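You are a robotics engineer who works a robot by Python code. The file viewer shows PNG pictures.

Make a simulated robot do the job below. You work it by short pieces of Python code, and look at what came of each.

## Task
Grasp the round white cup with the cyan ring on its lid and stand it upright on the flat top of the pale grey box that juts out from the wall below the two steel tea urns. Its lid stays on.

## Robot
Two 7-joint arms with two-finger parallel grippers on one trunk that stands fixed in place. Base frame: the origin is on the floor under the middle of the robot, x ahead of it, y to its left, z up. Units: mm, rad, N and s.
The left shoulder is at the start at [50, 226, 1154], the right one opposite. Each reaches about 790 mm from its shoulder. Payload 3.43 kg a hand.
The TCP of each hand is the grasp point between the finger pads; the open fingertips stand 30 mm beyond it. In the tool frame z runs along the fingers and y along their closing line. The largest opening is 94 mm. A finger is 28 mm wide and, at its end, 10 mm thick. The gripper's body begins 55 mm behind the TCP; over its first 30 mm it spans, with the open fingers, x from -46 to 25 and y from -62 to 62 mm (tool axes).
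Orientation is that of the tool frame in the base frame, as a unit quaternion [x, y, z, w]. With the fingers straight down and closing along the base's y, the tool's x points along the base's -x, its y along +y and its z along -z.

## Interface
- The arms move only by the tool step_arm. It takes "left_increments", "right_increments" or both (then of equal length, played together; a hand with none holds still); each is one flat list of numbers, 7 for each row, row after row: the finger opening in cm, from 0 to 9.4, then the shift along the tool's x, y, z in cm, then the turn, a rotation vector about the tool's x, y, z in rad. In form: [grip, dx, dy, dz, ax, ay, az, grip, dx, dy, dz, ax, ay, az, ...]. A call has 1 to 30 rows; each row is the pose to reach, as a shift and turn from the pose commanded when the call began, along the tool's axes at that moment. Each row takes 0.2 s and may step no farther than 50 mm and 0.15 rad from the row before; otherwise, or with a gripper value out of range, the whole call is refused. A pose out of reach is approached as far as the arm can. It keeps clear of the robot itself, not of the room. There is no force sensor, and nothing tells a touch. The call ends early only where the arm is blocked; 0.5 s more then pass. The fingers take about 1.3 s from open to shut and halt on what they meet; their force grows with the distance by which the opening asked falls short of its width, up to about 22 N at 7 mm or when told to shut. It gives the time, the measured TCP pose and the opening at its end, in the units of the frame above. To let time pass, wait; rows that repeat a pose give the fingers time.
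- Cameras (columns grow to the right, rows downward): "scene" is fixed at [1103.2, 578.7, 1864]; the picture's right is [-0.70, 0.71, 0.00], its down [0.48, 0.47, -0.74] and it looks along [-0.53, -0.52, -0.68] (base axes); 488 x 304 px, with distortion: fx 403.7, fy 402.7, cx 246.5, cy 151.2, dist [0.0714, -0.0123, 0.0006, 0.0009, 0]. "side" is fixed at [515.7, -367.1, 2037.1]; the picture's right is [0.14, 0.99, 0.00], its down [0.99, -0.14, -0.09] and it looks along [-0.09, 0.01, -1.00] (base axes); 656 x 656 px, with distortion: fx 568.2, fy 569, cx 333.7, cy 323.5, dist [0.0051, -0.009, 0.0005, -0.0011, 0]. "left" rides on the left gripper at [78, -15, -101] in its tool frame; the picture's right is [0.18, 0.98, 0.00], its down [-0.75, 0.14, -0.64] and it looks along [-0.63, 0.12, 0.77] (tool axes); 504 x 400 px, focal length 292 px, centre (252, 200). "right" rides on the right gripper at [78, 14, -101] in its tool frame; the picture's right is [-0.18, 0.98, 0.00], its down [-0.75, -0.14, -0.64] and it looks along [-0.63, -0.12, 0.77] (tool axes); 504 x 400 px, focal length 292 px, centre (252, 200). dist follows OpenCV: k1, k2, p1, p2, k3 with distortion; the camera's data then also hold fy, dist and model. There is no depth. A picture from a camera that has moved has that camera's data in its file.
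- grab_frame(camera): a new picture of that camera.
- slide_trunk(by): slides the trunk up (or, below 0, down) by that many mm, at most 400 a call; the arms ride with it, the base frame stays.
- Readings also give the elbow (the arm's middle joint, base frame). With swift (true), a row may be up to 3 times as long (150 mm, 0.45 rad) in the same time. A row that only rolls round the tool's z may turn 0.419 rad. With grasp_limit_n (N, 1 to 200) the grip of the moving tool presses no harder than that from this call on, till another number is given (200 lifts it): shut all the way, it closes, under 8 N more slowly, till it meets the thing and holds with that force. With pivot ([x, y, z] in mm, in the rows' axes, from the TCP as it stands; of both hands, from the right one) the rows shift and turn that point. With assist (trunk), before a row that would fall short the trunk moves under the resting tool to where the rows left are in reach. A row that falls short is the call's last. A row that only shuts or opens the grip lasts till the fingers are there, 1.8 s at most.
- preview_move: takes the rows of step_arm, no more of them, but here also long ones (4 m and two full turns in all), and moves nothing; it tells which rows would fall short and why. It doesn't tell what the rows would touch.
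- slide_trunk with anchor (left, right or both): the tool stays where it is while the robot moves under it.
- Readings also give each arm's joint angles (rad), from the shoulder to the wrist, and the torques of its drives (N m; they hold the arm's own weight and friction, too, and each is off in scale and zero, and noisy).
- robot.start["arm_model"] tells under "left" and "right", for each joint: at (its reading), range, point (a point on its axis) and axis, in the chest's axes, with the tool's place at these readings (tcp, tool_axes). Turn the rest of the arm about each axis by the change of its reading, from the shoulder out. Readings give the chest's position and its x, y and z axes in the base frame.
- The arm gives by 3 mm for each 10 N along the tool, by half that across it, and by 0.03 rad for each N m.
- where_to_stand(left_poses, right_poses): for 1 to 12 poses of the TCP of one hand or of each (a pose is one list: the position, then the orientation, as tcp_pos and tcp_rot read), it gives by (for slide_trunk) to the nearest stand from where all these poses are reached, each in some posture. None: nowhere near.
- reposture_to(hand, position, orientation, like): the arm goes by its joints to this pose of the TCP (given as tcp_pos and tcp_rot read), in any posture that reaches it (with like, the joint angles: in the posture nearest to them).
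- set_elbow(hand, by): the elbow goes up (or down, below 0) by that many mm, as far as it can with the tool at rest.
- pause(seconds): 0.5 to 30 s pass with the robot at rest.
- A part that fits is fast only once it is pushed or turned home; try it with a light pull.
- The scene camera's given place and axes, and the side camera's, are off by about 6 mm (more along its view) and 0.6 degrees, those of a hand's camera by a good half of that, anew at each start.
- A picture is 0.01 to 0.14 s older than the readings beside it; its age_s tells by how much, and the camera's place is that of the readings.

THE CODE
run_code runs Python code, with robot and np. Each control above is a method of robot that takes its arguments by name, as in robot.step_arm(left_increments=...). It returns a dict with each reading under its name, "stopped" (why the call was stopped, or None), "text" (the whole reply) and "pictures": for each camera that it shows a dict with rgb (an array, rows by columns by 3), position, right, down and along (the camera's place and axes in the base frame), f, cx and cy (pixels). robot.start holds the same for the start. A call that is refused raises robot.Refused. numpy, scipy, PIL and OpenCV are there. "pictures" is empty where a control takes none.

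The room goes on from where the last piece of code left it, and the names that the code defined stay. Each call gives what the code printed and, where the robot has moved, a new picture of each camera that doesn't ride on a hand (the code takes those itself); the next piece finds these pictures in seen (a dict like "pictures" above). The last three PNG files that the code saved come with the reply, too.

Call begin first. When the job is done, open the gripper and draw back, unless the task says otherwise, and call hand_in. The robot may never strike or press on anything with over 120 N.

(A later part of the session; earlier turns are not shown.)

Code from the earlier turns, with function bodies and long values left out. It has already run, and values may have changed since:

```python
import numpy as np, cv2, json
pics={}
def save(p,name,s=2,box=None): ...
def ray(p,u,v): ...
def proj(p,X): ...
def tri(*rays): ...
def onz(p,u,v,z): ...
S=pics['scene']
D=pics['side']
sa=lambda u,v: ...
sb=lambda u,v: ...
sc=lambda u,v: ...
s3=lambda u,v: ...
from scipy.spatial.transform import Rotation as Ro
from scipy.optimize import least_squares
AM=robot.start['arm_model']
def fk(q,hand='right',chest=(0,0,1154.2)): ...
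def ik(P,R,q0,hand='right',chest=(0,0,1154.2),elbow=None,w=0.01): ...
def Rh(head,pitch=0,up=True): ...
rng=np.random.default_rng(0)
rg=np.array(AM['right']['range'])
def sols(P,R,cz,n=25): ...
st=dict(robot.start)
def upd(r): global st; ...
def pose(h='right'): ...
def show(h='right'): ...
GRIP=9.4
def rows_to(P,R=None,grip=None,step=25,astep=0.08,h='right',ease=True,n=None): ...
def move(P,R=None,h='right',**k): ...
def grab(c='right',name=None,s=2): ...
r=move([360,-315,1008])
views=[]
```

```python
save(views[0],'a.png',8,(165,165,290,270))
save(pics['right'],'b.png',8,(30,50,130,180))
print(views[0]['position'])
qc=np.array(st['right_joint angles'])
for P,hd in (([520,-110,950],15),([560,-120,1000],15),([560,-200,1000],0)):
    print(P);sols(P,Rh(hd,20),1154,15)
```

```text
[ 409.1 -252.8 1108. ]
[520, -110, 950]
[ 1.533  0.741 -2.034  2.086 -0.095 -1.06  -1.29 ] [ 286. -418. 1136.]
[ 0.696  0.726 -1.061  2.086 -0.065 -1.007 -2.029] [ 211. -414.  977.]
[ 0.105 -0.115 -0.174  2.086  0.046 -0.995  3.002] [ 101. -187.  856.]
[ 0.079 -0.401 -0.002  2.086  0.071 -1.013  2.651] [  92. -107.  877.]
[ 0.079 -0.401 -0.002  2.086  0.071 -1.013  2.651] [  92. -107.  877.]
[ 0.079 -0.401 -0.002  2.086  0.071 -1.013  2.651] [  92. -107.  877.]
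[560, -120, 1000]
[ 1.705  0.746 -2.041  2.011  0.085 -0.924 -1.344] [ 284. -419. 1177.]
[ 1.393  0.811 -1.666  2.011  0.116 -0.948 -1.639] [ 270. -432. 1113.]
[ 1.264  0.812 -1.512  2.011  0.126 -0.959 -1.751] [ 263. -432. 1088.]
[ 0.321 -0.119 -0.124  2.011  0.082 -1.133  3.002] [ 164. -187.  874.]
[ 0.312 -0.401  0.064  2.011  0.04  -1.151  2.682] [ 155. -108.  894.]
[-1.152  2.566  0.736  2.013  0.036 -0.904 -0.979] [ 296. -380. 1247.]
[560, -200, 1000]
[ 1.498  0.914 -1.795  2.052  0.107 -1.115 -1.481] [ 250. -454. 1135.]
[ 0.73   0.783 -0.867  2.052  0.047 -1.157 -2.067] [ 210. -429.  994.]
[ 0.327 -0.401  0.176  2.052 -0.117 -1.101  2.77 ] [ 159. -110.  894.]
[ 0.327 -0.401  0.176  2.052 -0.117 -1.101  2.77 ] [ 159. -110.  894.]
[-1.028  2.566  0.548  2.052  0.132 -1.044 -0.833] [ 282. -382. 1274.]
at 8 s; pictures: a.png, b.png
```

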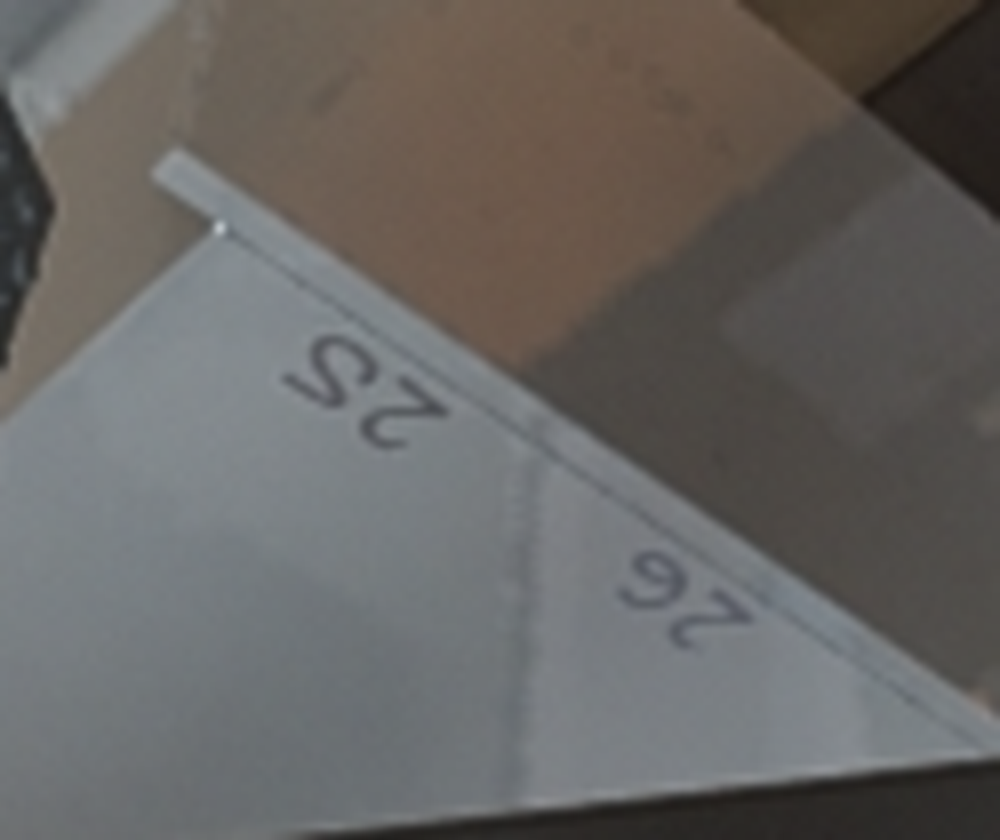

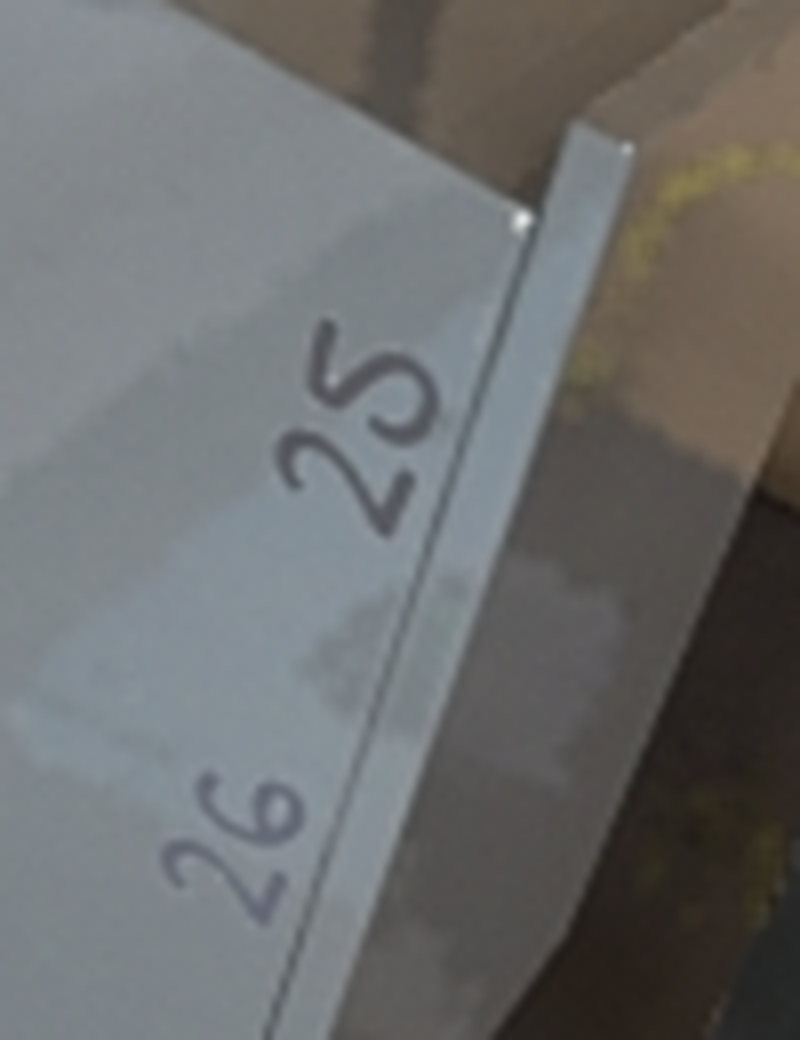

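```python
va=lambda u,v:(165+u/8-.5,165+v/8-.5)
vb=lambda u,v:(30+u/8-.5,50+v/8-.5)
boxm=[((221,229),(521,220),(853,497)),((152,174),(575,120),None),((178,147),(634,148),None),((446,412),(386,535),(778,566)),((283,375),(329,322),None),((749,617),(261,922),(690,688))]
for a,b,c in boxm:
    print(tri(ray(views[0],*va(*a)),ray(pics['right'],*vb(*b))), tri(ray(views[0],*va(*a)),ray(pics['right'],*vb(*b)),ray(D,*sb(*c))) if c else '')
nn=np.array([0.712,0.702]);tt=np.array([0.702,-0.712])
def dbox(p,nr,tr,zr):
    n=p[:2]@nn;t=p[:2]@tt
    d=[max(nr[0]-n,0,n-nr[1]),max(tr[0]-t,0,t-tr[1]),max(zr[0]-p[2],0,p[2]-zr[1])]
    return np.linalg.norm(d)
def dcyl(p,c,r,zr):
    return np.hypot(max(np.linalg.norm(p[:2]-c)-r,0),max(zr[0]-p[2],0,p[2]-zr[1]))
OBS={'green':lambda p:dcyl(p,np.array([85,-620]),108,(1110,1480)),
 'black':lambda p:dcyl(p,np.array([235,-770]),108,(1110,1480)),
 'wall':lambda p:p[:2]@nn+420,
 'box':lambda p:dbox(p,(-440,-125),(565,870),(560,800)),
 'cab':lambda p:dbox(p,(-440,150),(810,1300),(900,1700)),
 'disp':lambda p:dbox(p,(150,900),(780,1300),(0,1700)),
 'stand':lambda p:dbox(p,(385,620),(330,612),(0,745)),
 'cup':lambda p:dcyl(p,np.array([740,-51]),47,(743,895))}
def spheres(q,cz):
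    p,R,pts=fk(q,chest=np.array([0,0,cz]))
    s=[]
    for a in np.linspace(0,1,6): s.append((pts[1]*(1-a)+pts[3]*a,55,'upper'));s.append((pts[3]*(1-a)+pts[5]*a,50,'fore'))
    s.append((pts[3],65,'elbow'))
    for l,r in (((0,0,-140),45),((0,0,-90),45),((0,45,-75),35),((0,-45,-75),35),((78,14,-101),28),((0,52,15),18),((0,-52,15),18),((0,55,-25),20),((0,-55,-25),20)):
        s.append((p+R@np.array(l),r,'hand'))
    return s
def clear(q,cz,skip=()):
    out={}
    for k,f in OBS.items():
        if k in skip: continue
        out[k]=min((round(f(c)-r),n) for c,r,n in spheres(q,cz))
    return out
print(clear(np.array(robot.start['right_joint angles']),1154))
print(clear(qc,1154))
def path(q0,q1,cz,n=10):
    for s in np.linspace(0,1,n+1):
        q=q0*(1-s)+q1*s
        p,R,pts=fk(q,chest=np.array([0,0,cz]))
        c=clear(q,cz)
        print('%.1f'%s,p.round(),pts[3].round(),sorted([(v[0],k,v[1]) for k,v in c.items()])[:3])
q1,e=ik(np.array([580,-120,1000.]),Rh(15,30),np.array([1.39,.8,-1.67,1.9,.1,-.9,-1.64]));print(q1,e)
path(qc,q1,1154)
```

```text
(array([ 319.2, -522.3,  766.8]), [0.1, 0.1]) (array([ 322.2, -525.1,  761.8]), [4.2, 1.9, 5.9])
(array([ 308.5, -508.2,  767.6]), [0.5, 0.5]) 
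(array([ 313.7, -502.9,  766.2]), [0.7, 0.7]) 
(array([ 357.8, -565.9,  769.7]), [0.4, 0.4]) (array([ 359.3, -570.7,  763.9]), [2.3, 1.1, 1.9])
(array([ 326.8, -556. ,  769.4]), [0.4, 0.4]) 
(array([ 417.8, -626.4,  769.5]), [0.3, 0.3]) (array([ 419.7, -628.7,  766.6]), [2.0, 0.7, 2.4])
{'green': (8, 'elbow'), 'black': (183, 'elbow'), 'wall': (118, 'elbow'), 'box': (199, 'hand'), 'cab': (271, 'hand'), 'disp': (296, 'fore'), 'stand': (417, 'hand'), 'cup': (425, 'hand')}
{'green': (18, 'elbow'), 'black': (155, 'elbow'), 'wall': (160, 'elbow'), 'box': (231, 'hand'), 'cab': (227, 'hand'), 'disp': (204, 'hand'), 'stand': (358, 'hand'), 'cup': (338, 'hand')}
[ 1.512  0.757 -1.693  1.897  0.464 -0.913 -1.815] 0.0009301234683228614
0.0 [ 408. -331. 1007.] [ 169. -448. 1324.] [(18, 'green', 'elbow'), (155, 'black', 'elbow'), (160, 'wall', 'elbow')]
0.1 [ 406. -403. 1011.] [ 121. -480. 1306.] [(-28, 'green', 'elbow'), (104, 'wall', 'elbow'), (139, 'black', 'elbow')]
0.2 [ 398. -452.  998.] [  83. -504. 1273.] [(-57, 'green', 'elbow'), (61, 'wall', 'elbow'), (133, 'black', 'elbow')]
0.3 [ 396. -475.  971.] [  62. -520. 1229.] [(-65, 'green', 'elbow'), (34, 'wall', 'elbow'), (120, 'black', 'fore')]
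0.4 [ 407. -471.  940.] [  60. -529. 1182.] [(-65, 'green', 'elbow'), (26, 'wall', 'elbow'), (116, 'black', 'fore')]
0.5 [ 432. -443.  913.] [  76. -529. 1139.] [(-65, 'green', 'elbow'), (38, 'wall', 'elbow'), (116, 'black', 'elbow')]
0.6 [ 468. -394.  899.] [ 108. -521. 1105.] [(-60, 'green', 'elbow'), (66, 'wall', 'elbow'), (107, 'black', 'elbow')]
0.7 [ 507. -331.  903.] [ 151. -505. 1086.] [(-31, 'green', 'elbow'), (107, 'black', 'elbow'), (108, 'wall', 'elbow')]
0.8 [ 542. -261.  925.] [ 199. -482. 1085.] [(10, 'green', 'elbow'), (119, 'black', 'elbow'), (158, 'wall', 'elbow')]
0.9 [ 567. -189.  959.] [ 246. -453. 1103.] [(59, 'green', 'elbow'), (133, 'cup', 'hand'), (144, 'black', 'elbow')]
1.0 [ 580. -120. 1000.] [ 284. -420. 1138.] [(109, 'green', 'elbow'), (132, 'cup', 'hand'), (181, 'black', 'elbow')]
at 8 s; pictures: none, as the robot has not moved
```

```python
Rdown=Ro.from_quat([0,1,0,0]).as_matrix()
def Rz(a): return Ro.from_euler('z',a,degrees=True).as_matrix()
move([450,-240,1020],Rz(-30)@Rdown)
print(clear(np.array(st['right_joint angles']),st['chest position'][2]))
move([520,-150,1030],Rz(30)@Rdown)
print(clear(np.array(st['right_joint angles']),st['chest position'][2]))
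views.append(grab('right','a.png'))
```

```text
t 11.8 tcp [ 451.2 -239.6 1019.4] head -123.7 pitch 89.6 roll -0.4 gap 93.8 elbow [235.2, -416.8, 1309.3] q [-0.819, 2.431, 0.724, 1.785, 2.075, -1.213, 1.272] chest [-0.1, -0.7, 1153.8] stopped None
{'green': (82, 'elbow'), 'black': (183, 'elbow'), 'wall': (232, 'elbow'), 'box': (295, 'hand'), 'cab': (272, 'fore'), 'disp': (242, 'fore'), 'stand': (299, 'hand'), 'cup': (257, 'hand')}
t 15.1 tcp [ 504.6 -171.3 1028.4] head 35.0 pitch 89.7 roll 0.1 gap 93.8 elbow [298.4, -378.5, 1255.5] q [-1.159, 2.562, 1.168, 1.515, 1.925, -1.428, 0.543] chest [-0.1, -0.8, 1154.4] stopped None
{'green': (149, 'elbow'), 'black': (225, 'elbow'), 'wall': (242, 'upper'), 'box': (386, 'hand'), 'cab': (267, 'hand'), 'disp': (229, 'hand'), 'stand': (277, 'hand'), 'cup': (226, 'hand')}
at 15 s; pictures: scene, side, a.png
```

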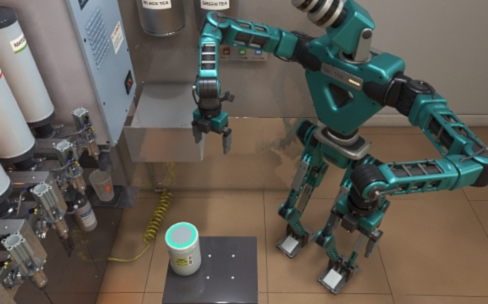

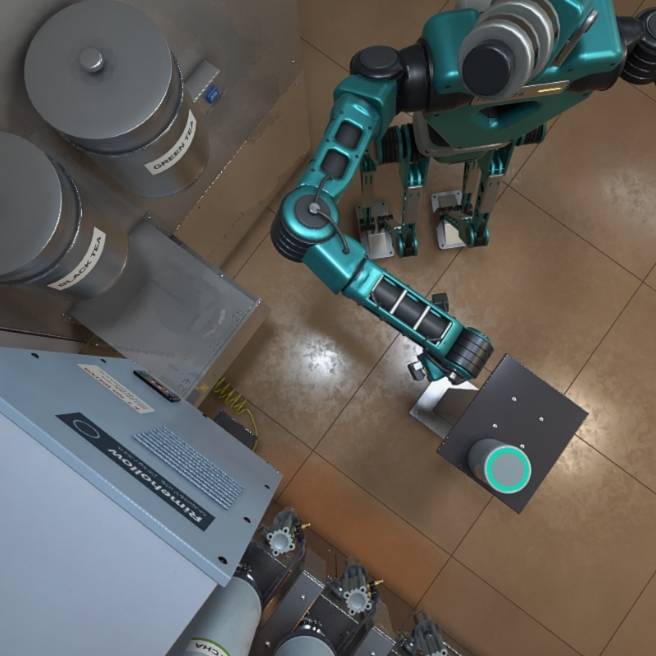

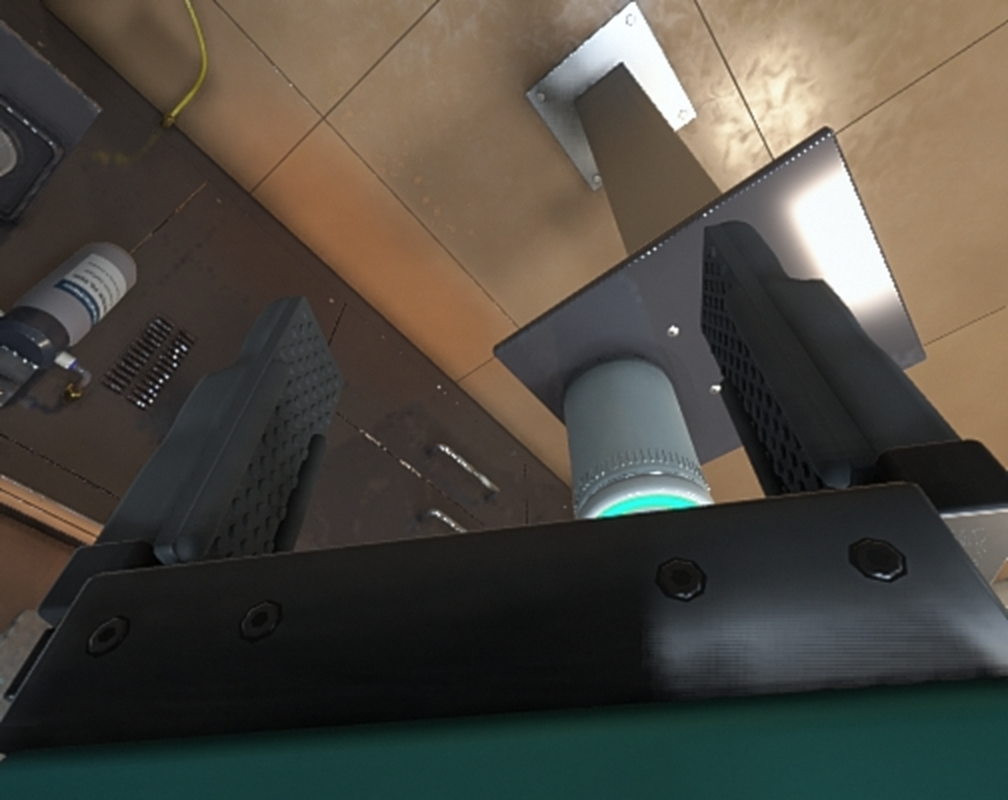

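```python
R0p=pics['right'];L0=pics['left'];V0,V1=views[:2]
h2=lambda u,v:(u/2-.5,v/2-.5)
for n,p,l in (('D',D,[(826,630),(627,901),(903,1110),(1285,563),(1010,367),(562,433)]),('R0',R0p,[(483,244),(931,166),(695,378)]),('V0',V0,[(208,81),(709,79)]),('V1',V1,[(326,117)]),('L0',L0,[(497,153),(906,235),(640,370)])):
    for a in l: print(n,a,onz(p,*h2(*a),0).round())
for a in [(802,877),(432,877),(792,592),(1172,877)]: print('S',a,onz(S,*s3(*a),0).round())
for n,p,l in (('R0',R0p,[(752,82),(820,147),(676,174)]),('V1',V1,[(631,19),(683,114),(541,97),(597,181)]),('L0',L0,[(227,52),(383,85),(309,147)])):
    for a in l: print(n,a,onz(p,*h2(*a),10).round())
print([onz(D,*sa(*a),10).round() for a in [(173,206),(31,411)]])
for n,p,l in (('V1',V1,[(673,330),(715,388)]),('L0',L0,[(32,195),(132,277),(75,325)])):
    for a in l: print(n,a,onz(p,*h2(*a),735).round())
D2=seen['side'];S2=seen['scene']
save(D2,'a.png',6,(130,20,310,240))
save(S2,'b.png',8,(130,0,290,100))
```

```text
D (826, 630) [338. -54.   0.]
D (627, 901) [ 761. -477.    0.]
D (903, 1110) [1183.  -53.    0.]
D (1285, 563) [337. 790.   0.]
D (1010, 367) [-94. 358.   0.]
D (562, 433) [ -90. -476.    0.]
R0 (483, 244) [ 747. -465.    0.]
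R0 (931, 166) [751. 383.   0.]
R0 (695, 378) [1177.  -37.    0.]
V0 (208, 81) [ -91. -465.    0.]
V0 (709, 79) [ 757. -469.    0.]
V1 (326, 117) [ 744. -462.    0.]
L0 (497, 153) [758. 375.   0.]
L0 (906, 235) [ 762. 1221.    0.]
L0 (640, 370) [1190.  802.    0.]
S (802, 877) [314. -58.   0.]
S (432, 877) [ 736. -491.    0.]
S (792, 592) [-127. -486.   -0.]
S (1172, 877) [-113.  367.    0.]
R0 (752, 82) [542.  42.  10.]
R0 (820, 147) [673. 171.  10.]
R0 (676, 174) [674. -84.  10.]
V1 (631, 19) [538.  42.  10.]
V1 (683, 114) [667. 169.  10.]
V1 (541, 97) [667. -86.  10.]
V1 (597, 181) [799.  42.  10.]
L0 (227, 52) [679. -95.  10.]
L0 (383, 85) [680. 162.  10.]
L0 (309, 147) [808.  35.  10.]
[array([553.,  24.,  10.]), array([681., -98.,  10.])]
V1 (673, 330) [667. -17. 735.]
V1 (715, 388) [721.  37. 735.]
L0 (32, 195) [620.  38. 735.]
L0 (132, 277) [673.  91. 735.]
L0 (75, 325) [725.  38. 735.]
at 15 s; pictures: a.png, b.png
```

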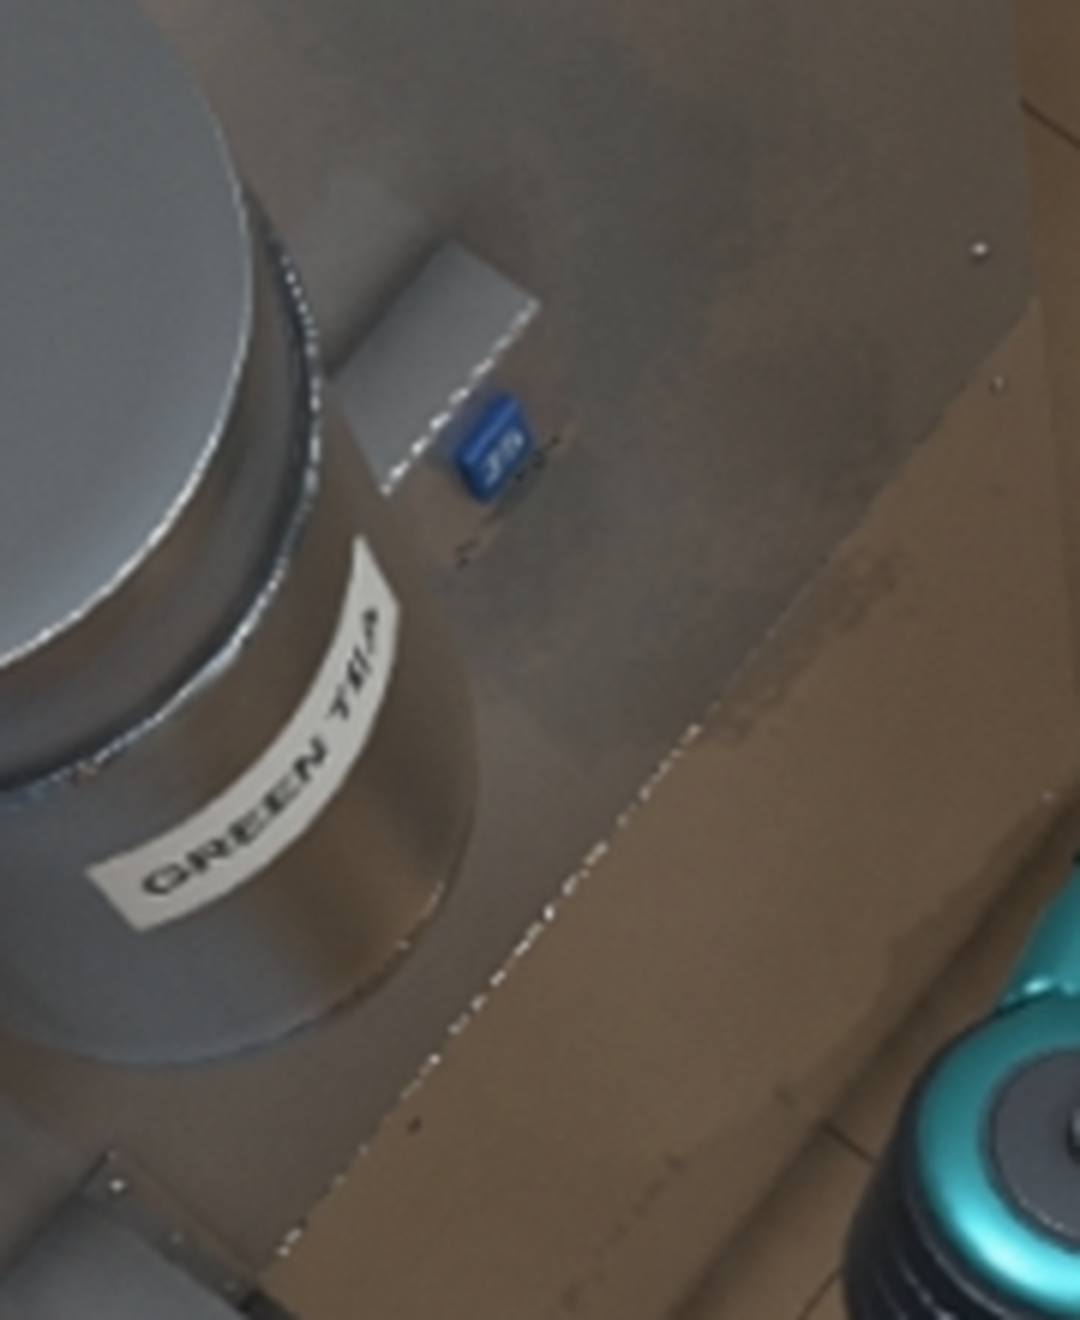

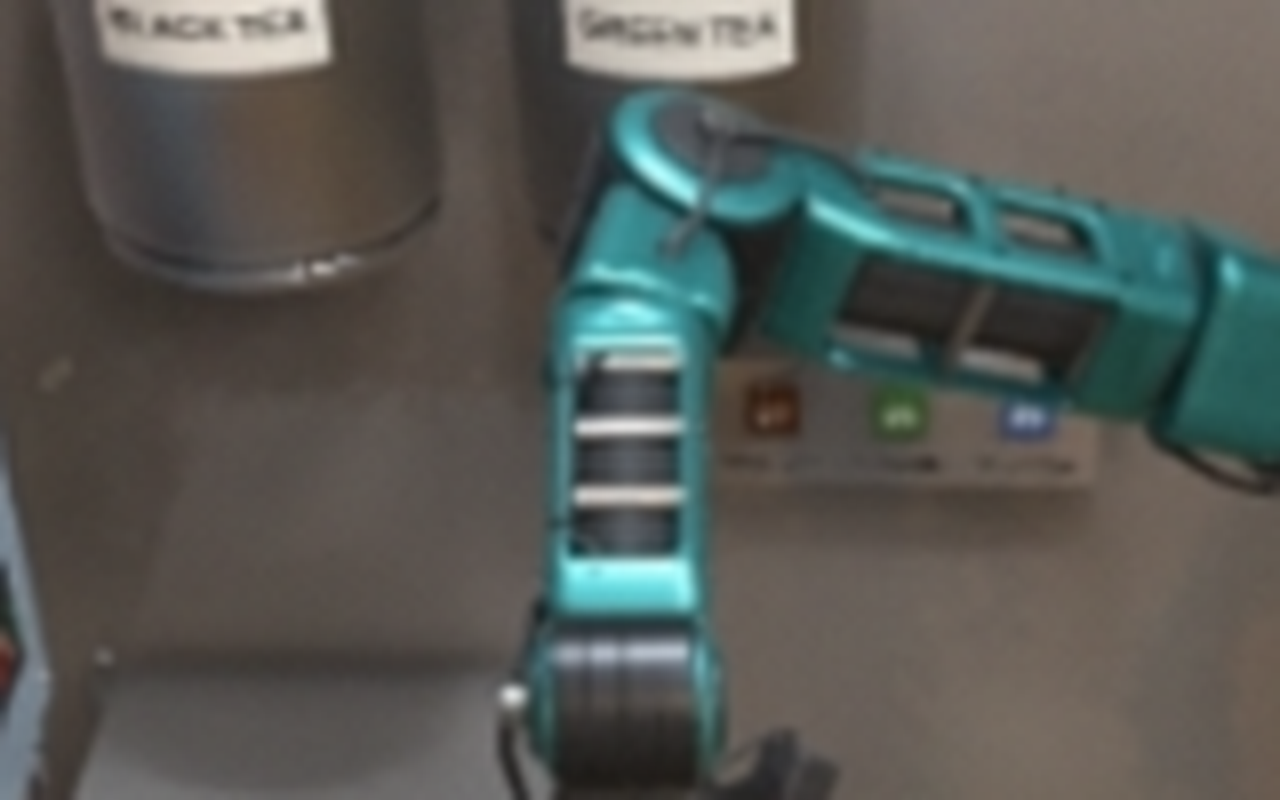

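```python
IM={'S':(S,'scene'),'D':(D,'side'),'R0':(R0p,'right'),'L0':(L0,'left'),'V0':(V0,'right'),'V1':(V1,'right')}
da=lambda u,v:(130+u/6-.5,20+v/6-.5)
s8=lambda u,v:(130+u/8-.5,v/8-.5)
sx=lambda u,v:(110+u/8-.5,50+v/8-.5)
r4=lambda u,v:(u/4-.5,v/4-.5)
PT={
'F1':{'D':h2(826,630),'S':s3(802,877)},
'F2':{'D':h2(627,901),'S':s3(432,877),'R0':h2(483,244),'V0':h2(709,79),'V1':h2(326,117)},
'F3':{'D':h2(903,1110),'R0':h2(695,378)},
'F4':{'D':h2(1010,367),'S':s3(1172,877)},
'F5':{'D':h2(562,433),'S':s3(792,592),'V0':h2(208,81)},
'F6':{'R0':h2(931,166),'L0':h2(497,153)},
'b1':{'R0':h2(752,82),'V1':h2(631,19),'D':sa(173,206)},
'b2':{'R0':h2(820,147),'V1':h2(683,114),'L0':h2(383,85)},
'b3':{'R0':h2(676,174),'V1':h2(541,97),'L0':h2(227,52),'D':sa(31,411)},
'b4':{'V1':h2(597,181),'L0':h2(309,147)},
's1':{'D':sa(520,345),'S':sc(706,446),'L0':h2(32,195)},
's2':{'D':sa(656,446),'S':sc(702,620),'L0':h2(132,277)},
's3':{'D':sa(425,479),'S':sc(517,446),'V1':h2(673,330)},
's4':{'D':sa(561,580),'S':sc(503,620),'V1':h2(715,388),'L0':h2(75,325)},
'c1':{'D':sa(486,118),'S':sc(893,293),'V1':h2(832,132)},
'c2':{'D':sa(894,418),'S':sc(903,820),'V1':h2(926,357)},
'c3':{'D':sa(547,920),'S':sc(138,820)},
'c4':{'D':sa(133,606),'V1':h2(496,353)},
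'lid':{'D':sa(489,697),'S':sc(294,283)},
'x1':{'V0':va(221,229),'R0':vb(521,220)},
'x2':{'V0':va(178,147),'R0':vb(634,148),'S':sx(705,626),'D':sb(886,482)},
'x3':{'V0':va(446,412),'R0':vb(386,535),'D':sb(781,567)},
'x4':{'V0':va(749,617),'R0':vb(261,922),'D':sb(691,688)},
'x5':{'R0':r4(207,940),'S':sx(110,616)},
'blue':{'D':da(500,457),'S':s8(1026,414)},
'gl':{'D':da(141,931),'S':s8(568,62)},
'gr':{'D':da(400,604),'S':s8(796,60)},
'bl':{'D':sb(84,441),'S':s8(104,52)},
'br':{'D':sb(263,217),'S':s8(330,60)},
'cs':{'D':sb(660,942),'S':s3(384,340)},
'cs2':{'D':h2(534,974),'S':s3(312,311)},
'cs3':{'D':h2(493,1040),'S':s3(255,121)},
'ws':{'D':sb(93,541),'S':s8(103,657)},
}
CAMS=['scene','side','left','right']
def adj(p,c):
    M=np.stack([p['right'],p['down'],p['along']],1)
    q=dict(p);q['position']=np.array(p['position'])+M@c[:3]
    M2=M@Ro.from_rotvec(c[3:]).as_matrix()
    q['right'],q['down'],q['along']=M2.T
    return q
def BA():
    names=list(PT);X0=np.array([tri(*[ray(IM[k][0],*uv) for k,uv in PT[n].items()])[0] for n in names])
    hn=[k for k in IM if IM[k][1] in('left','right')]
    def f(x):
        C=x[:24].reshape(4,6);H=x[24:24+6*len(hn)].reshape(-1,6);X=x[24+6*len(hn):].reshape(-1,3);r=[]
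        for k,(p,c) in IM.items():
            cc=C[CAMS.index(c)]+(H[hn.index(k)] if k in hn else 0)
            q=adj(p,cc);idx=[i for i,n in enumerate(names) if k in PT[n]]
            r.append(((proj(q,X[idx])-np.array([PT[names[i]][k] for i in idx]))/0.4).ravel())
        sg=np.array([[4,4,7,.008,.008,.008]]*2+[[2.2,2.2,3,.004,.004,.004]]*2)
        r.append((C/sg).ravel());r.append((H/np.array([.6,.6,.6,.0015,.0015,.0015])).ravel())
        r.append(np.array([X[i,2]/1. for i,n in enumerate(names) if n[0]=='F']))
        return np.concatenate(r)
    s=least_squares(f,np.concatenate([np.zeros(24+6*len(hn)),X0.ravel()]),loss='soft_l1',x_scale='jac')
    C=s.x[:24].reshape(4,6);X=s.x[24+6*len(hn):].reshape(-1,3)
    return {c:C[i] for i,c in enumerate(CAMS)},dict(zip(names,X)),s
CC,XX,s=BA()
print(CC,np.sqrt(np.mean(s.fun**2)))
for n,X in XX.items(): print(n,X.round(1),'n,t',round(X[:2]@nn),round(X[:2]@tt),{k:np.round(proj(adj(IM[k][0],CC[IM[k][1]]),X)[0]-uv,1).tolist() for k,uv in PT[n].items()})
```

```text
{'scene': array([-2.273, -0.697,  2.758, -0.008, -0.003, -0.01 ]), 'side': array([-1.532, -1.269, -2.201,  0.005,  0.003,  0.   ]), 'left': array([ 0.545, -0.449, -1.208,  0.005, -0.001, -0.002]), 'right': array([ 0.968,  0.357,  1.325, -0.002, -0.006, -0.003])} 0.5452046125144205
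F1 [327.1 -47.6   0.1] n,t 199 264 {'D': [-0.2, -0.0], 'S': [0.1, 0.2]}
F2 [ 749.4 -472.2   -0.2] n,t 202 862 {'D': [-0.5, -0.3], 'S': [0.7, 0.1], 'R0': [0.3, -0.1], 'V0': [0.1, -0.0], 'V1': [-0.6, 0.3]}
F3 [1173.1  -46.8    0.2] n,t 802 857 {'D': [0.1, 0.1], 'R0': [-0.1, -0.7]}
F4 [-105.9  368.6   -0.2] n,t 183 -337 {'D': [0.2, 0.1], 'S': [-0.1, -0.5]}
F5 [-100.7 -469.5    0.1] n,t -401 264 {'D': [-0.0, 0.3], 'S': [0.3, 1.0], 'V0': [-0.3, 0.6]}
F6 [750.7 372.2  -0. ] n,t 796 262 {'R0': [0.2, -0.2], 'L0': [-0.1, -0.2]}
b1 [543.1  32.9  11. ] n,t 410 358 {'R0': [0.1, -0.2], 'V1': [-0.5, 0.2], 'D': [0.6, -0.1]}
b2 [672.7 160.2  12.4] n,t 591 358 {'R0': [0.0, -0.3], 'V1': [-0.2, 0.6], 'L0': [-0.1, -0.4]}
b3 [670.4 -93.9  20.2] n,t 411 537 {'R0': [0.2, -0.3], 'V1': [-0.2, 0.3], 'L0': [-0.1, -0.2], 'D': [-0.1, 0.1]}
b4 [802.2  33.   12.3] n,t 594 540 {'V1': [-0.3, -0.2], 'L0': [-0.1, 0.2]}
s1 [618.6  35.6 732.6] n,t 465 409 {'D': [0.1, 0.2], 'S': [-0.0, 0.0], 'L0': [-0.1, -0.2]}
s2 [671.8  89.  732. ] n,t 541 408 {'D': [-0.0, -0.1], 'S': [-0.1, -0.1], 'L0': [0.0, -0.1]}
s3 [671.5 -18.1 731.5] n,t 465 484 {'D': [-0.2, 0.0], 'S': [0.1, 0.0], 'V1': [-0.2, 0.3]}
s4 [725.1  35.3 732. ] n,t 541 484 {'D': [-0.1, 0.1], 'S': [0.0, -0.2], 'V1': [-0.3, 0.1], 'L0': [-0.0, -0.0]}
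c1 [513.7  37.8 733.2] n,t 392 334 {'D': [-0.1, -0.1], 'S': [-0.2, 0.1], 'V1': [-0.4, 0.4]}
c2 [674.5 198.8 731.8] n,t 620 332 {'D': [-0.2, -0.4], 'S': [0.0, 0.2], 'V1': [-0.4, 0.5]}
c3 [870.8   2.4 733.4] n,t 622 610 {'D': [0.0, -0.0], 'S': [-0.0, 0.0]}
c4 [ 707.9 -158.1  734. ] n,t 393 610 {'D': [0.3, 0.0], 'V1': [-0.5, 0.2]}
lid [741.7 -47.6 882.2] n,t 495 555 {'D': [-0.0, 0.0], 'S': [0.0, -0.0]}
x1 [ 318.9 -520.4  772.7] n,t -138 594 {'V0': [0.1, 0.5], 'R0': [0.5, -0.5]}
x2 [ 313.6 -501.2  771.5] n,t -129 577 {'V0': [0.0, -0.3], 'R0': [0.3, -0.2], 'S': [-0.2, -0.2], 'D': [-0.3, -1.2]}
x3 [ 356.8 -563.9  774.7] n,t -142 652 {'V0': [0.0, 0.2], 'R0': [0.1, -0.5], 'D': [0.5, 0.4]}
x4 [ 415.8 -622.9  775.4] n,t -141 735 {'V0': [-0.0, 0.4], 'R0': [0.5, -0.5], 'D': [-0.0, 0.1]}
x5 [ 533.8 -718.9  778.8] n,t -125 887 {'R0': [0.4, -0.5], 'S': [-0.2, -0.4]}
blue [ -64.9 -519.1  974.6] n,t -411 324 {'D': [0.0, -0.0], 'S': [-0.1, 0.0]}
gl [ 179.  -586.6 1223.3] n,t -284 543 {'D': [-0.0, 0.1], 'S': [0.2, -0.1]}
gr [ 105.4 -513.  1224.6] n,t -285 439 {'D': [0.0, -0.1], 'S': [-0.3, 0.1]}
bl [ 330.8 -737.4 1225.4] n,t -282 757 {'D': [-0.0, 0.1], 'S': [0.2, -0.0]}
br [ 257.  -666.  1222.4] n,t -285 655 {'D': [-0.0, 0.0], 'S': [0.0, -0.0]}
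cs [ 547.2 -626.9  905.8] n,t -51 830 {'D': [0.1, -0.2], 'S': [-0.9, 0.0]}
cs2 [ 672.7 -500.5 1081.5] n,t 128 829 {'D': [-0.0, 0.1], 'S': [0.2, -0.0]}
cs3 [ 672.7 -501.1 1301.6] n,t 127 829 {'D': [-0.0, 0.1], 'S': [0.1, 0.0]}
ws [ 287.2 -938.4  783.1] n,t -454 870 {'D': [0.0, -0.0], 'S': [-0.1, 0.0]}
at 15 s; pictures: none, as the robot has not moved
```

```python
A=lambda p,c:adj(p,CC[c])
Da=A(D,'side');Sa=A(S,'scene')
nn=np.array([0.7098,0.7044]);tt=np.array([0.7044,-0.7098])
nt=lambda X:np.array([X[:2]@nn,X[:2]@tt,X[2]]).round()
def onn(p,u,v,n):
    o,d=ray(p,u,v);return o+d*(n-o[:2]@nn)/(d[:2]@nn)
print('box back',nt(onz(Da,*sb(420,160),774)),nt(onz(Da,*sb(112,530),774)),nt(onz(Sa,*sx(275,268),774)),nt(onz(Sa,*sx(730,272),774)))
X,e=tri(ray(Da,*da(539,302)),ray(Sa,*s3(803,136)));print('panel top front right',nt(X),e)
print('panel back',nt(onz(Da,*da(452,242),X[2])))
print('panel bottom',nt(onn(Sa,*s8(1092,488),X[:2]@nn)),nt(onn(Sa,*s8(720,485),X[:2]@nn)))
for a in [(1026,414),(898,413),(772,411)]: print('btn',nt(onn(Sa,*s8(*a),-411)))
for z in (1060,1080,1100,1120):
    print(z,'black',nt(onz(Sa,*s8(265,292),z)),[nt(onz(Da,*sb(*a),z)) for a in [(175,482),(310,390),(354,270)]],'green',[nt(onz(Da,*da(*a),z)) for a in [(170,1066),(400,955),(478,780)]])
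print([onz(Da,*sa(*a),882).round(1) for a in [(371,697),(607,697),(489,575),(489,819)]])
V1a=A(V1,'right')
save(V1,'a.png',10,(270,165,375,265))
```

```text
box back [-452.  591.  774.] [-457.  859.  774.] [-459.  863.  774.] [-460.  591.  774.]
panel top front right [-421.  282. 1001.] [0.1, 0.1]
panel back [-456.  283. 1001.]
panel bottom [-421.  284.  924.] [-421.  492.  924.]
btn [-411.  322.  975.]
btn [-411.  392.  975.]
btn [-411.  461.  976.]
1060 black [-377.  721. 1060.] [array([-321.,  774., 1060.]), array([-300.,  707., 1060.]), array([-318.,  654., 1060.])] green [array([-332.,  553., 1060.]), array([-299.,  486., 1060.]), array([-314.,  430., 1060.])]
1080 black [-338.  712. 1080.] [array([-312.,  770., 1080.]), array([-292.,  705., 1080.]), array([-309.,  654., 1080.])] green [array([-323.,  554., 1080.]), array([-291.,  489., 1080.]), array([-305.,  434., 1080.])]
1100 black [-299.  703. 1100.] [array([-304.,  767., 1100.]), array([-283.,  704., 1100.]), array([-301.,  653., 1100.])] green [array([-314.,  556., 1100.]), array([-283.,  492., 1100.]), array([-297.,  438., 1100.])]
1120 black [-260.  694. 1120.] [array([-295.,  764., 1120.]), array([-275.,  702., 1120.]), array([-292.,  652., 1120.])] green [array([-305.,  557., 1120.]), array([-274.,  494., 1120.]), array([-288.,  442., 1120.])]
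[array([734.9, -94.2, 882. ]), array([748.7,  -0.8, 882. ]), array([694.6, -39.2, 882. ]), array([788.6, -55.8, 882. ])]
at 15 s; pictures: a.png
```

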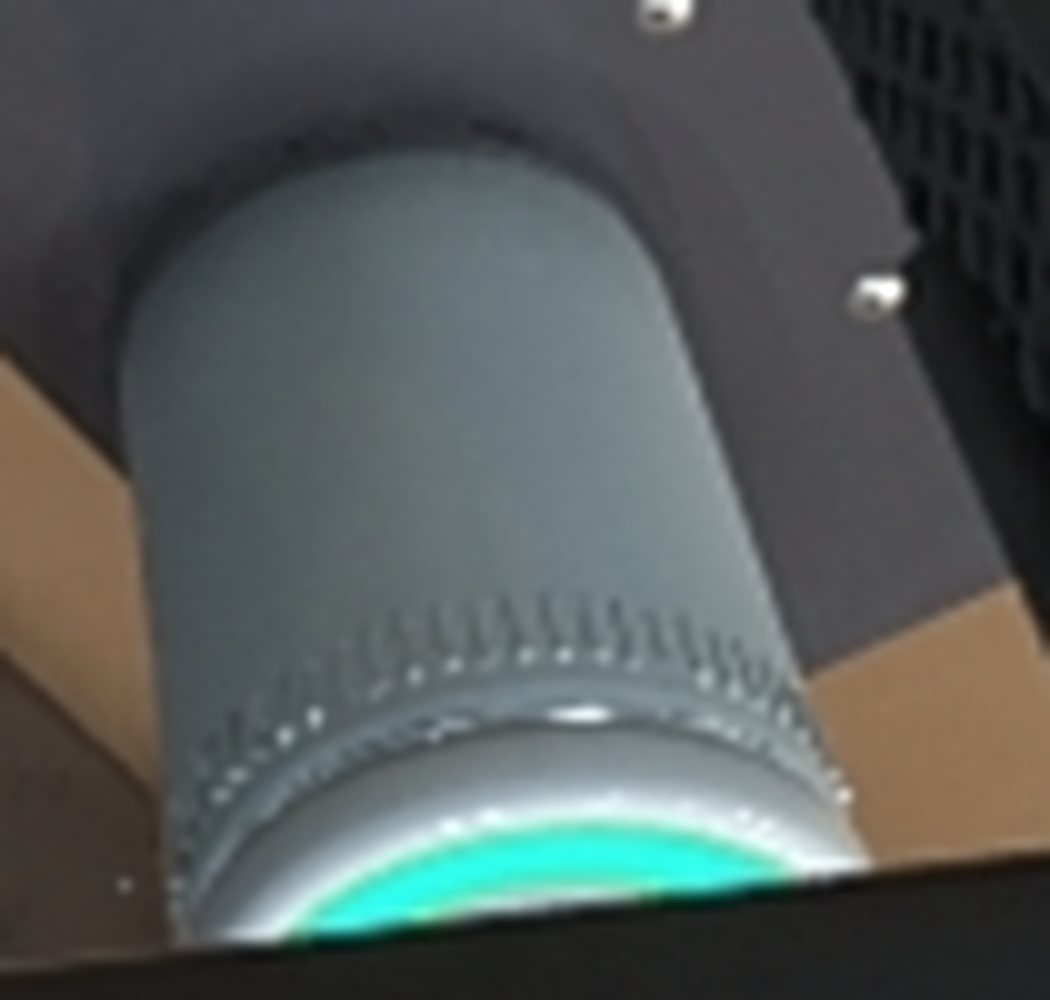

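```python
def sil(p,u,v,c):
    o,d=ray(p,u,v)
    s=((c-o[:2])@d[:2])/(d[:2]@d[:2]);X=o+s*d
    dh=d[:2]/np.linalg.norm(d[:2])
    return round(float(np.cross(dh,X[:2]-c)),1),round(float(X[2]))
cupc=np.array([741.7,-47.6])
v10=lambda u,v:(270+u/10-.5,165+v/10-.5)
for a in [(119,380),(131,490),(146,620),(160,770),(172,920),(655,260),(712,420),(760,560),(805,682),(850,800),(870,860)]: print(a,sil(V1a,*v10(*a),cupc))
for a in [(162,300),(185,400),(200,500),(430,280),(442,380),(450,480)]: print(a,sil(Sa,*sc(*a),cupc))
```

```text
(119, 380) (-46.9, 739)
(131, 490) (-46.9, 767)
(146, 620) (-46.9, 798)
(160, 770) (-47.4, 830)
(172, 920) (-48.1, 859)
(655, 260) (47.1, 739)
(712, 420) (47.3, 780)
(760, 560) (47.3, 811)
(805, 682) (47.6, 837)
(850, 800) (48.1, 859)
(870, 860) (48.0, 870)
(162, 300) (46.5, 893)
(185, 400) (46.1, 830)
(200, 500) (48.5, 764)
(430, 280) (-48.4, 871)
(442, 380) (-48.2, 807)
(450, 480) (-46.5, 738)
at 15 s; pictures: none, as the robot has not moved
```

```python
fromnt=lambda n,t:nn*n+tt*t
OBS={'green':lambda p:dcyl(p,fromnt(-371,490),92,(1098,1480)),
 'black':lambda p:dcyl(p,fromnt(-371,705),92,(1098,1480)),
 'wall':lambda p:p[:2]@nn+455,
 'panel':lambda p:dbox(p,(-460,-410),(280,505),(920,1003)),
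 'box':lambda p:dbox(p,(-460,-125),(572,888),(560,777)),
 'cab':lambda p:dbox(p,(-460,150),(815,1300),(880,1700)),
 'disp':lambda p:dbox(p,(150,900),(780,1300),(0,1700)),
 'stand':lambda p:dbox(p,(390,622),(330,612),(0,733)),
 'cup':lambda p:dcyl(p,cupc,48,(732,883))}
def spheres(q,cz):
    p,R,pts=fk(q,chest=np.array([0,0,cz]))
    s=[]
    for a in np.linspace(0,1,6): s.append((pts[1]*(1-a)+pts[3]*a,55,'upper'));s.append((pts[3]*(1-a)+pts[5]*a,50,'fore'))
    s.append((pts[3],62,'elbow'))
    for l,r in (((0,0,-140),45),((0,0,-90),45),((0,45,-75),35),((0,-45,-75),35),((78,14,-101),28),((0,52,15),18),((0,-52,15),18),((0,55,-25),20),((0,-55,-25),20)):
        s.append((p+R@np.array(l),r,'hand'))
    return s
qc=np.array(st['right_joint angles'])
W=[qc,np.array([-1.1,2.5,1.17,1.6,0.3,-0.3,-1.6]),
   np.array([-1.1,2.1,1.1,1.85,0.3,-0.3,-1.6]),
   np.array([-1.1,1.75,1.05,1.95,0.3,-0.3,-1.6]),
   np.array([1.1,1.39,-1.15,1.95,0.3,-0.3,-1.6]),
   np.array([1.3,0.9,-1.4,1.9,0.3,-0.6,-1.6])]
path(W[0],W[1],1154,6)
for i in range(1,5):
    print(i);path(W[i],W[i+1],976,6)
```

```text
0.0 [ 505. -171. 1029.] [ 295. -377. 1253.] [(162, 'green', 'elbow'), (228, 'disp', 'hand'), (233, 'cup', 'hand')]
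0.2 [ 563. -177. 1042.] [ 293. -379. 1254.] [(158, 'green', 'elbow'), (186, 'disp', 'hand'), (204, 'cup', 'hand')]
0.3 [ 612. -175. 1073.] [ 291. -382. 1256.] [(154, 'green', 'elbow'), (159, 'disp', 'hand'), (190, 'cup', 'hand')]
0.5 [ 647. -164. 1115.] [ 288. -385. 1258.] [(151, 'green', 'elbow'), (166, 'disp', 'hand'), (199, 'cup', 'hand')]
0.7 [ 664. -142. 1160.] [ 285. -387. 1259.] [(147, 'green', 'elbow'), (167, 'disp', 'hand'), (224, 'black', 'elbow')]
0.8 [ 662. -113. 1198.] [ 283. -390. 1261.] [(143, 'green', 'elbow'), (168, 'disp', 'hand'), (221, 'black', 'elbow')]
1.0 [ 645.  -81. 1222.] [ 280. -393. 1263.] [(140, 'green', 'elbow'), (196, 'disp', 'hand'), (218, 'black', 'elbow')]
1
0.0 [ 645.  -81. 1044.] [ 280. -393. 1085.] [(140, 'green', 'elbow'), (148, 'cup', 'hand'), (196, 'disp', 'hand')]
0.2 [ 642. -107. 1035.] [ 270. -409. 1079.] [(121, 'green', 'elbow'), (142, 'cup', 'hand'), (180, 'disp', 'hand')]
0.3 [ 637. -131. 1026.] [ 259. -425. 1073.] [(103, 'green', 'elbow'), (138, 'cup', 'hand'), (167, 'disp', 'hand')]
0.5 [ 630. -154. 1017.] [ 246. -440. 1066.] [(85, 'green', 'elbow'), (138, 'cup', 'hand'), (155, 'disp', 'hand')]
0.7 [ 623. -176. 1008.] [ 233. -454. 1060.] [(69, 'green', 'elbow'), (140, 'cup', 'hand'), (144, 'disp', 'hand')]
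0.8 [ 614. -197.  998.] [ 219. -467. 1052.] [(53, 'green', 'elbow'), (136, 'disp', 'hand'), (146, 'black', 'elbow')]
1.0 [ 604. -216.  988.] [ 205. -479. 1045.] [(40, 'green', 'elbow'), (129, 'disp', 'hand'), (138, 'black', 'elbow')]
2
0.0 [ 604. -216.  988.] [ 205. -479. 1045.] [(40, 'green', 'elbow'), (129, 'disp', 'hand'), (138, 'black', 'elbow')]
0.2 [ 600. -239.  982.] [ 191. -488. 1038.] [(31, 'green', 'elbow'), (116, 'disp', 'hand'), (132, 'black', 'elbow')]
0.3 [ 594. -262.  976.] [ 177. -497. 1030.] [(25, 'green', 'elbow'), (104, 'disp', 'hand'), (126, 'panel', 'elbow')]
0.5 [ 588. -284.  970.] [ 163. -504. 1023.] [(23, 'green', 'elbow'), (94, 'disp', 'hand'), (110, 'panel', 'elbow')]
0.7 [ 580. -305.  963.] [ 148. -511. 1015.] [(25, 'green', 'elbow'), (85, 'disp', 'hand'), (94, 'panel', 'elbow')]
0.8 [ 572. -325.  955.] [ 133. -517. 1007.] [(30, 'green', 'elbow'), (77, 'disp', 'hand'), (79, 'panel', 'elbow')]
1.0 [ 563. -345.  948.] [ 118. -521.  999.] [(37, 'green', 'elbow'), (64, 'panel', 'elbow'), (71, 'disp', 'hand')]
3
0.0 [ 563. -345.  948.] [ 118. -521.  999.] [(37, 'green', 'elbow'), (64, 'panel', 'elbow'), (71, 'disp', 'hand')]
0.2 [ 552. -385.  951.] [  94. -526. 1002.] [(34, 'green', 'elbow'), (44, 'panel', 'elbow'), (66, 'disp', 'hand')]
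0.3 [ 542. -413.  946.] [  76. -529.  992.] [(30, 'panel', 'elbow'), (44, 'green', 'elbow'), (74, 'cab', 'hand')]
0.5 [ 538. -422.  935.] [  70. -529.  975.] [(25, 'panel', 'elbow'), (61, 'green', 'elbow'), (70, 'wall', 'elbow')]
0.7 [ 542. -409.  924.] [  77. -528.  958.] [(30, 'panel', 'elbow'), (75, 'wall', 'elbow'), (78, 'disp', 'hand')]
0.8 [ 552. -377.  919.] [  94. -526.  948.] [(45, 'panel', 'elbow'), (69, 'disp', 'hand'), (88, 'green', 'elbow')]
1.0 [ 562. -337.  922.] [ 118. -521.  950.] [(65, 'panel', 'elbow'), (78, 'disp', 'hand'), (86, 'green', 'elbow')]
4
0.0 [ 562. -337.  922.] [ 118. -521.  950.] [(65, 'panel', 'elbow'), (78, 'disp', 'hand'), (86, 'green', 'elbow')]
0.2 [ 573. -308.  912.] [ 141. -514.  942.] [(86, 'panel', 'elbow'), (91, 'disp', 'hand'), (96, 'green', 'elbow')]
0.3 [ 582. -276.  903.] [ 163. -505.  935.] [(106, 'green', 'elbow'), (108, 'disp', 'hand'), (108, 'panel', 'elbow')]
0.5 [ 588. -243.  895.] [ 185. -494.  930.] [(115, 'box', 'elbow'), (118, 'green', 'elbow'), (127, 'disp', 'hand')]
0.7 [ 593. -209.  888.] [ 207. -482.  926.] [(109, 'box', 'elbow'), (121, 'cup', 'hand'), (130, 'green', 'elbow')]
0.8 [ 594. -174.  883.] [ 228. -467.  925.] [(102, 'cup', 'hand'), (106, 'box', 'elbow'), (143, 'stand', 'hand')]
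1.0 [ 594. -139.  878.] [ 248. -451.  925.] [(91, 'cup', 'hand'), (104, 'box', 'elbow'), (125, 'stand', 'hand')]
at 15 s; pictures: none, as the robot has not moved
```

```python
print('disp head',nt(tri(ray(Da,281,540),ray(Sa,*s3(240,337)))[0]),nt(tri(ray(Da,357,598),ray(Sa,*s3(188,440)))[0]))
def cz(): return st['chest position'][2]
def goq(q,h='right'):
    q=np.array(q,float)
    p,R,_=fk(q,h,chest=np.array(st['chest position']))
    r=upd(robot.reposture_to(hand=h,position=[float(x) for x in p],orientation=[float(x) for x in Ro.from_matrix(R).as_quat()],like=[float(x) for x in q]))
    show(h)
    if h=='right':
        qq=np.array(st['right_joint angles']);print('   dq',qq-q,sorted([(v[0],k,v[1]) for k,v in clear(qq,cz()).items()])[:3])
    return r
r=goq([-1.1,2.5,1.17,1.6,1.1,-0.9,-0.5])
r=goq([-1.1,2.5,1.17,1.6,0.3,-0.3,-1.6])
print(r['text'])
```

```text
disp head [ 194.  879. 1099.] [ 347.  880. 1095.]
t 16.8 tcp [ 639.2 -173.1 1126.5] head 3.5 pitch 36.0 roll -53.7 gap 93.8 elbow [277.1, -388.9, 1272.0] q [-1.052, 2.517, 1.103, 1.599, 1.133, -0.86, -0.487] chest [-0.0, -0.8, 1154.3] stopped None
   dq [ 0.048  0.017 -0.067 -0.001  0.033  0.04   0.013] [(141, 'green', 'elbow'), (165, 'disp', 'hand'), (216, 'cup', 'hand')]
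t 18.6 tcp [ 645.7  -81.4 1222.8] head 32.5 pitch 4.8 roll 7.4 gap 93.8 elbow [278.6, -389.4, 1270.3] q [-1.061, 2.513, 1.115, 1.597, 0.23, -0.284, -1.494] chest [-0.3, -0.7, 1154.2] stopped None
   dq [ 0.039  0.013 -0.055 -0.003 -0.07   0.016  0.106] [(140, 'green', 'elbow'), (196, 'disp', 'hand'), (221, 'black', 'elbow')]
time_s: 18.6
left_tcp_pos: [492.3, 338.8, 1027.7]
left_tcp_rot: [0.0, 1.0, 0.0, 0.0]
left_finger_gap: 94.4
left_joint angles: [1.7, 0.993, -1.55, 1.517, 1.634, -1.703, 0.531]
left_joint torques: [12.59, -2.91, 5.93, -1.44, -0.08, 0.16, 0.02]
left_elbow: [233.2, 468.7, 1179.4]
right_tcp_pos: [645.7, -81.4, 1222.8]
right_tcp_rot: [0.692, 0.251, 0.661, -0.147]
right_finger_gap: 93.8
right_joint angles: [-1.061, 2.513, 1.115, 1.597, 0.23, -0.284, -1.494]
right_joint torques: [16.52, 0.66, 9.33, -2.99, -0.45, -0.37, -0.1]
right_elbow: [278.6, -389.4, 1270.3]
trunk travel left (down, up): [-181.0, 86.0]
chest position: [-0.3, -0.7, 1154.2]
chest axes: [[1.0, 0.0, 0.0002], [0.0, 1.0, -0.0001], [-0.0002, 0.0001, 1.0]]
at 19 s; pictures: scene, side
```

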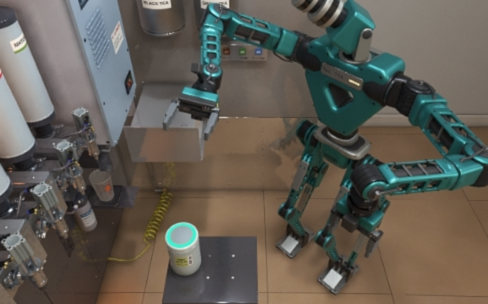

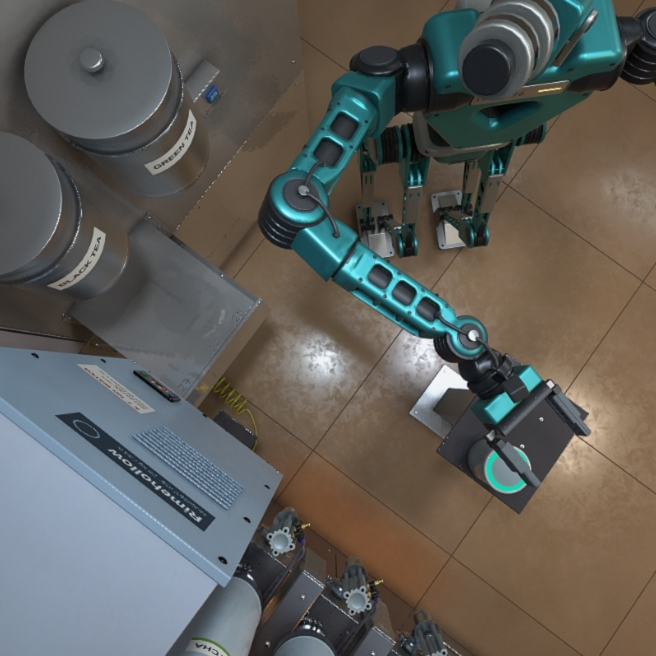

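```python
D3=seen['side']
r=upd(robot.slide_trunk(by=-178));show();show('left')
Sx=grab('scene');Dx=grab('side')
views.append(grab('right','c.png'))
save(Sx,'a.png',8,(150,0,290,120));save(Dx,'b.png',5,(180,100,400,320))
e=np.array(st['right_elbow']);print(proj(A(Sx,'scene'),e),proj(A(Dx,'side'),e))
```

```text
t 21.4 tcp [ 646.3  -82.3 1045.3] head 32.4 pitch 4.7 roll 7.1 gap 93.8 elbow [280.5, -391.6, 1090.9] q [-1.065, 2.51, 1.122, 1.597, 0.246, -0.283, -1.511] chest [-0.4, -1.2, 974.8] stopped None
t 21.4 tcp [492.6 338.2 850.2] head 0.0 pitch 90.0 roll 0.0 gap 94.4 elbow [231.1, 465.0, 1000.2] q [1.709, 0.991, -1.559, 1.517, 1.639, -1.702, 0.531] chest [-0.4, -1.2, 974.8] stopped None
[[217.211  68.589]] [[298.609 244.041]]
at 21 s; pictures: scene, side, c.png, a.png, b.png
```

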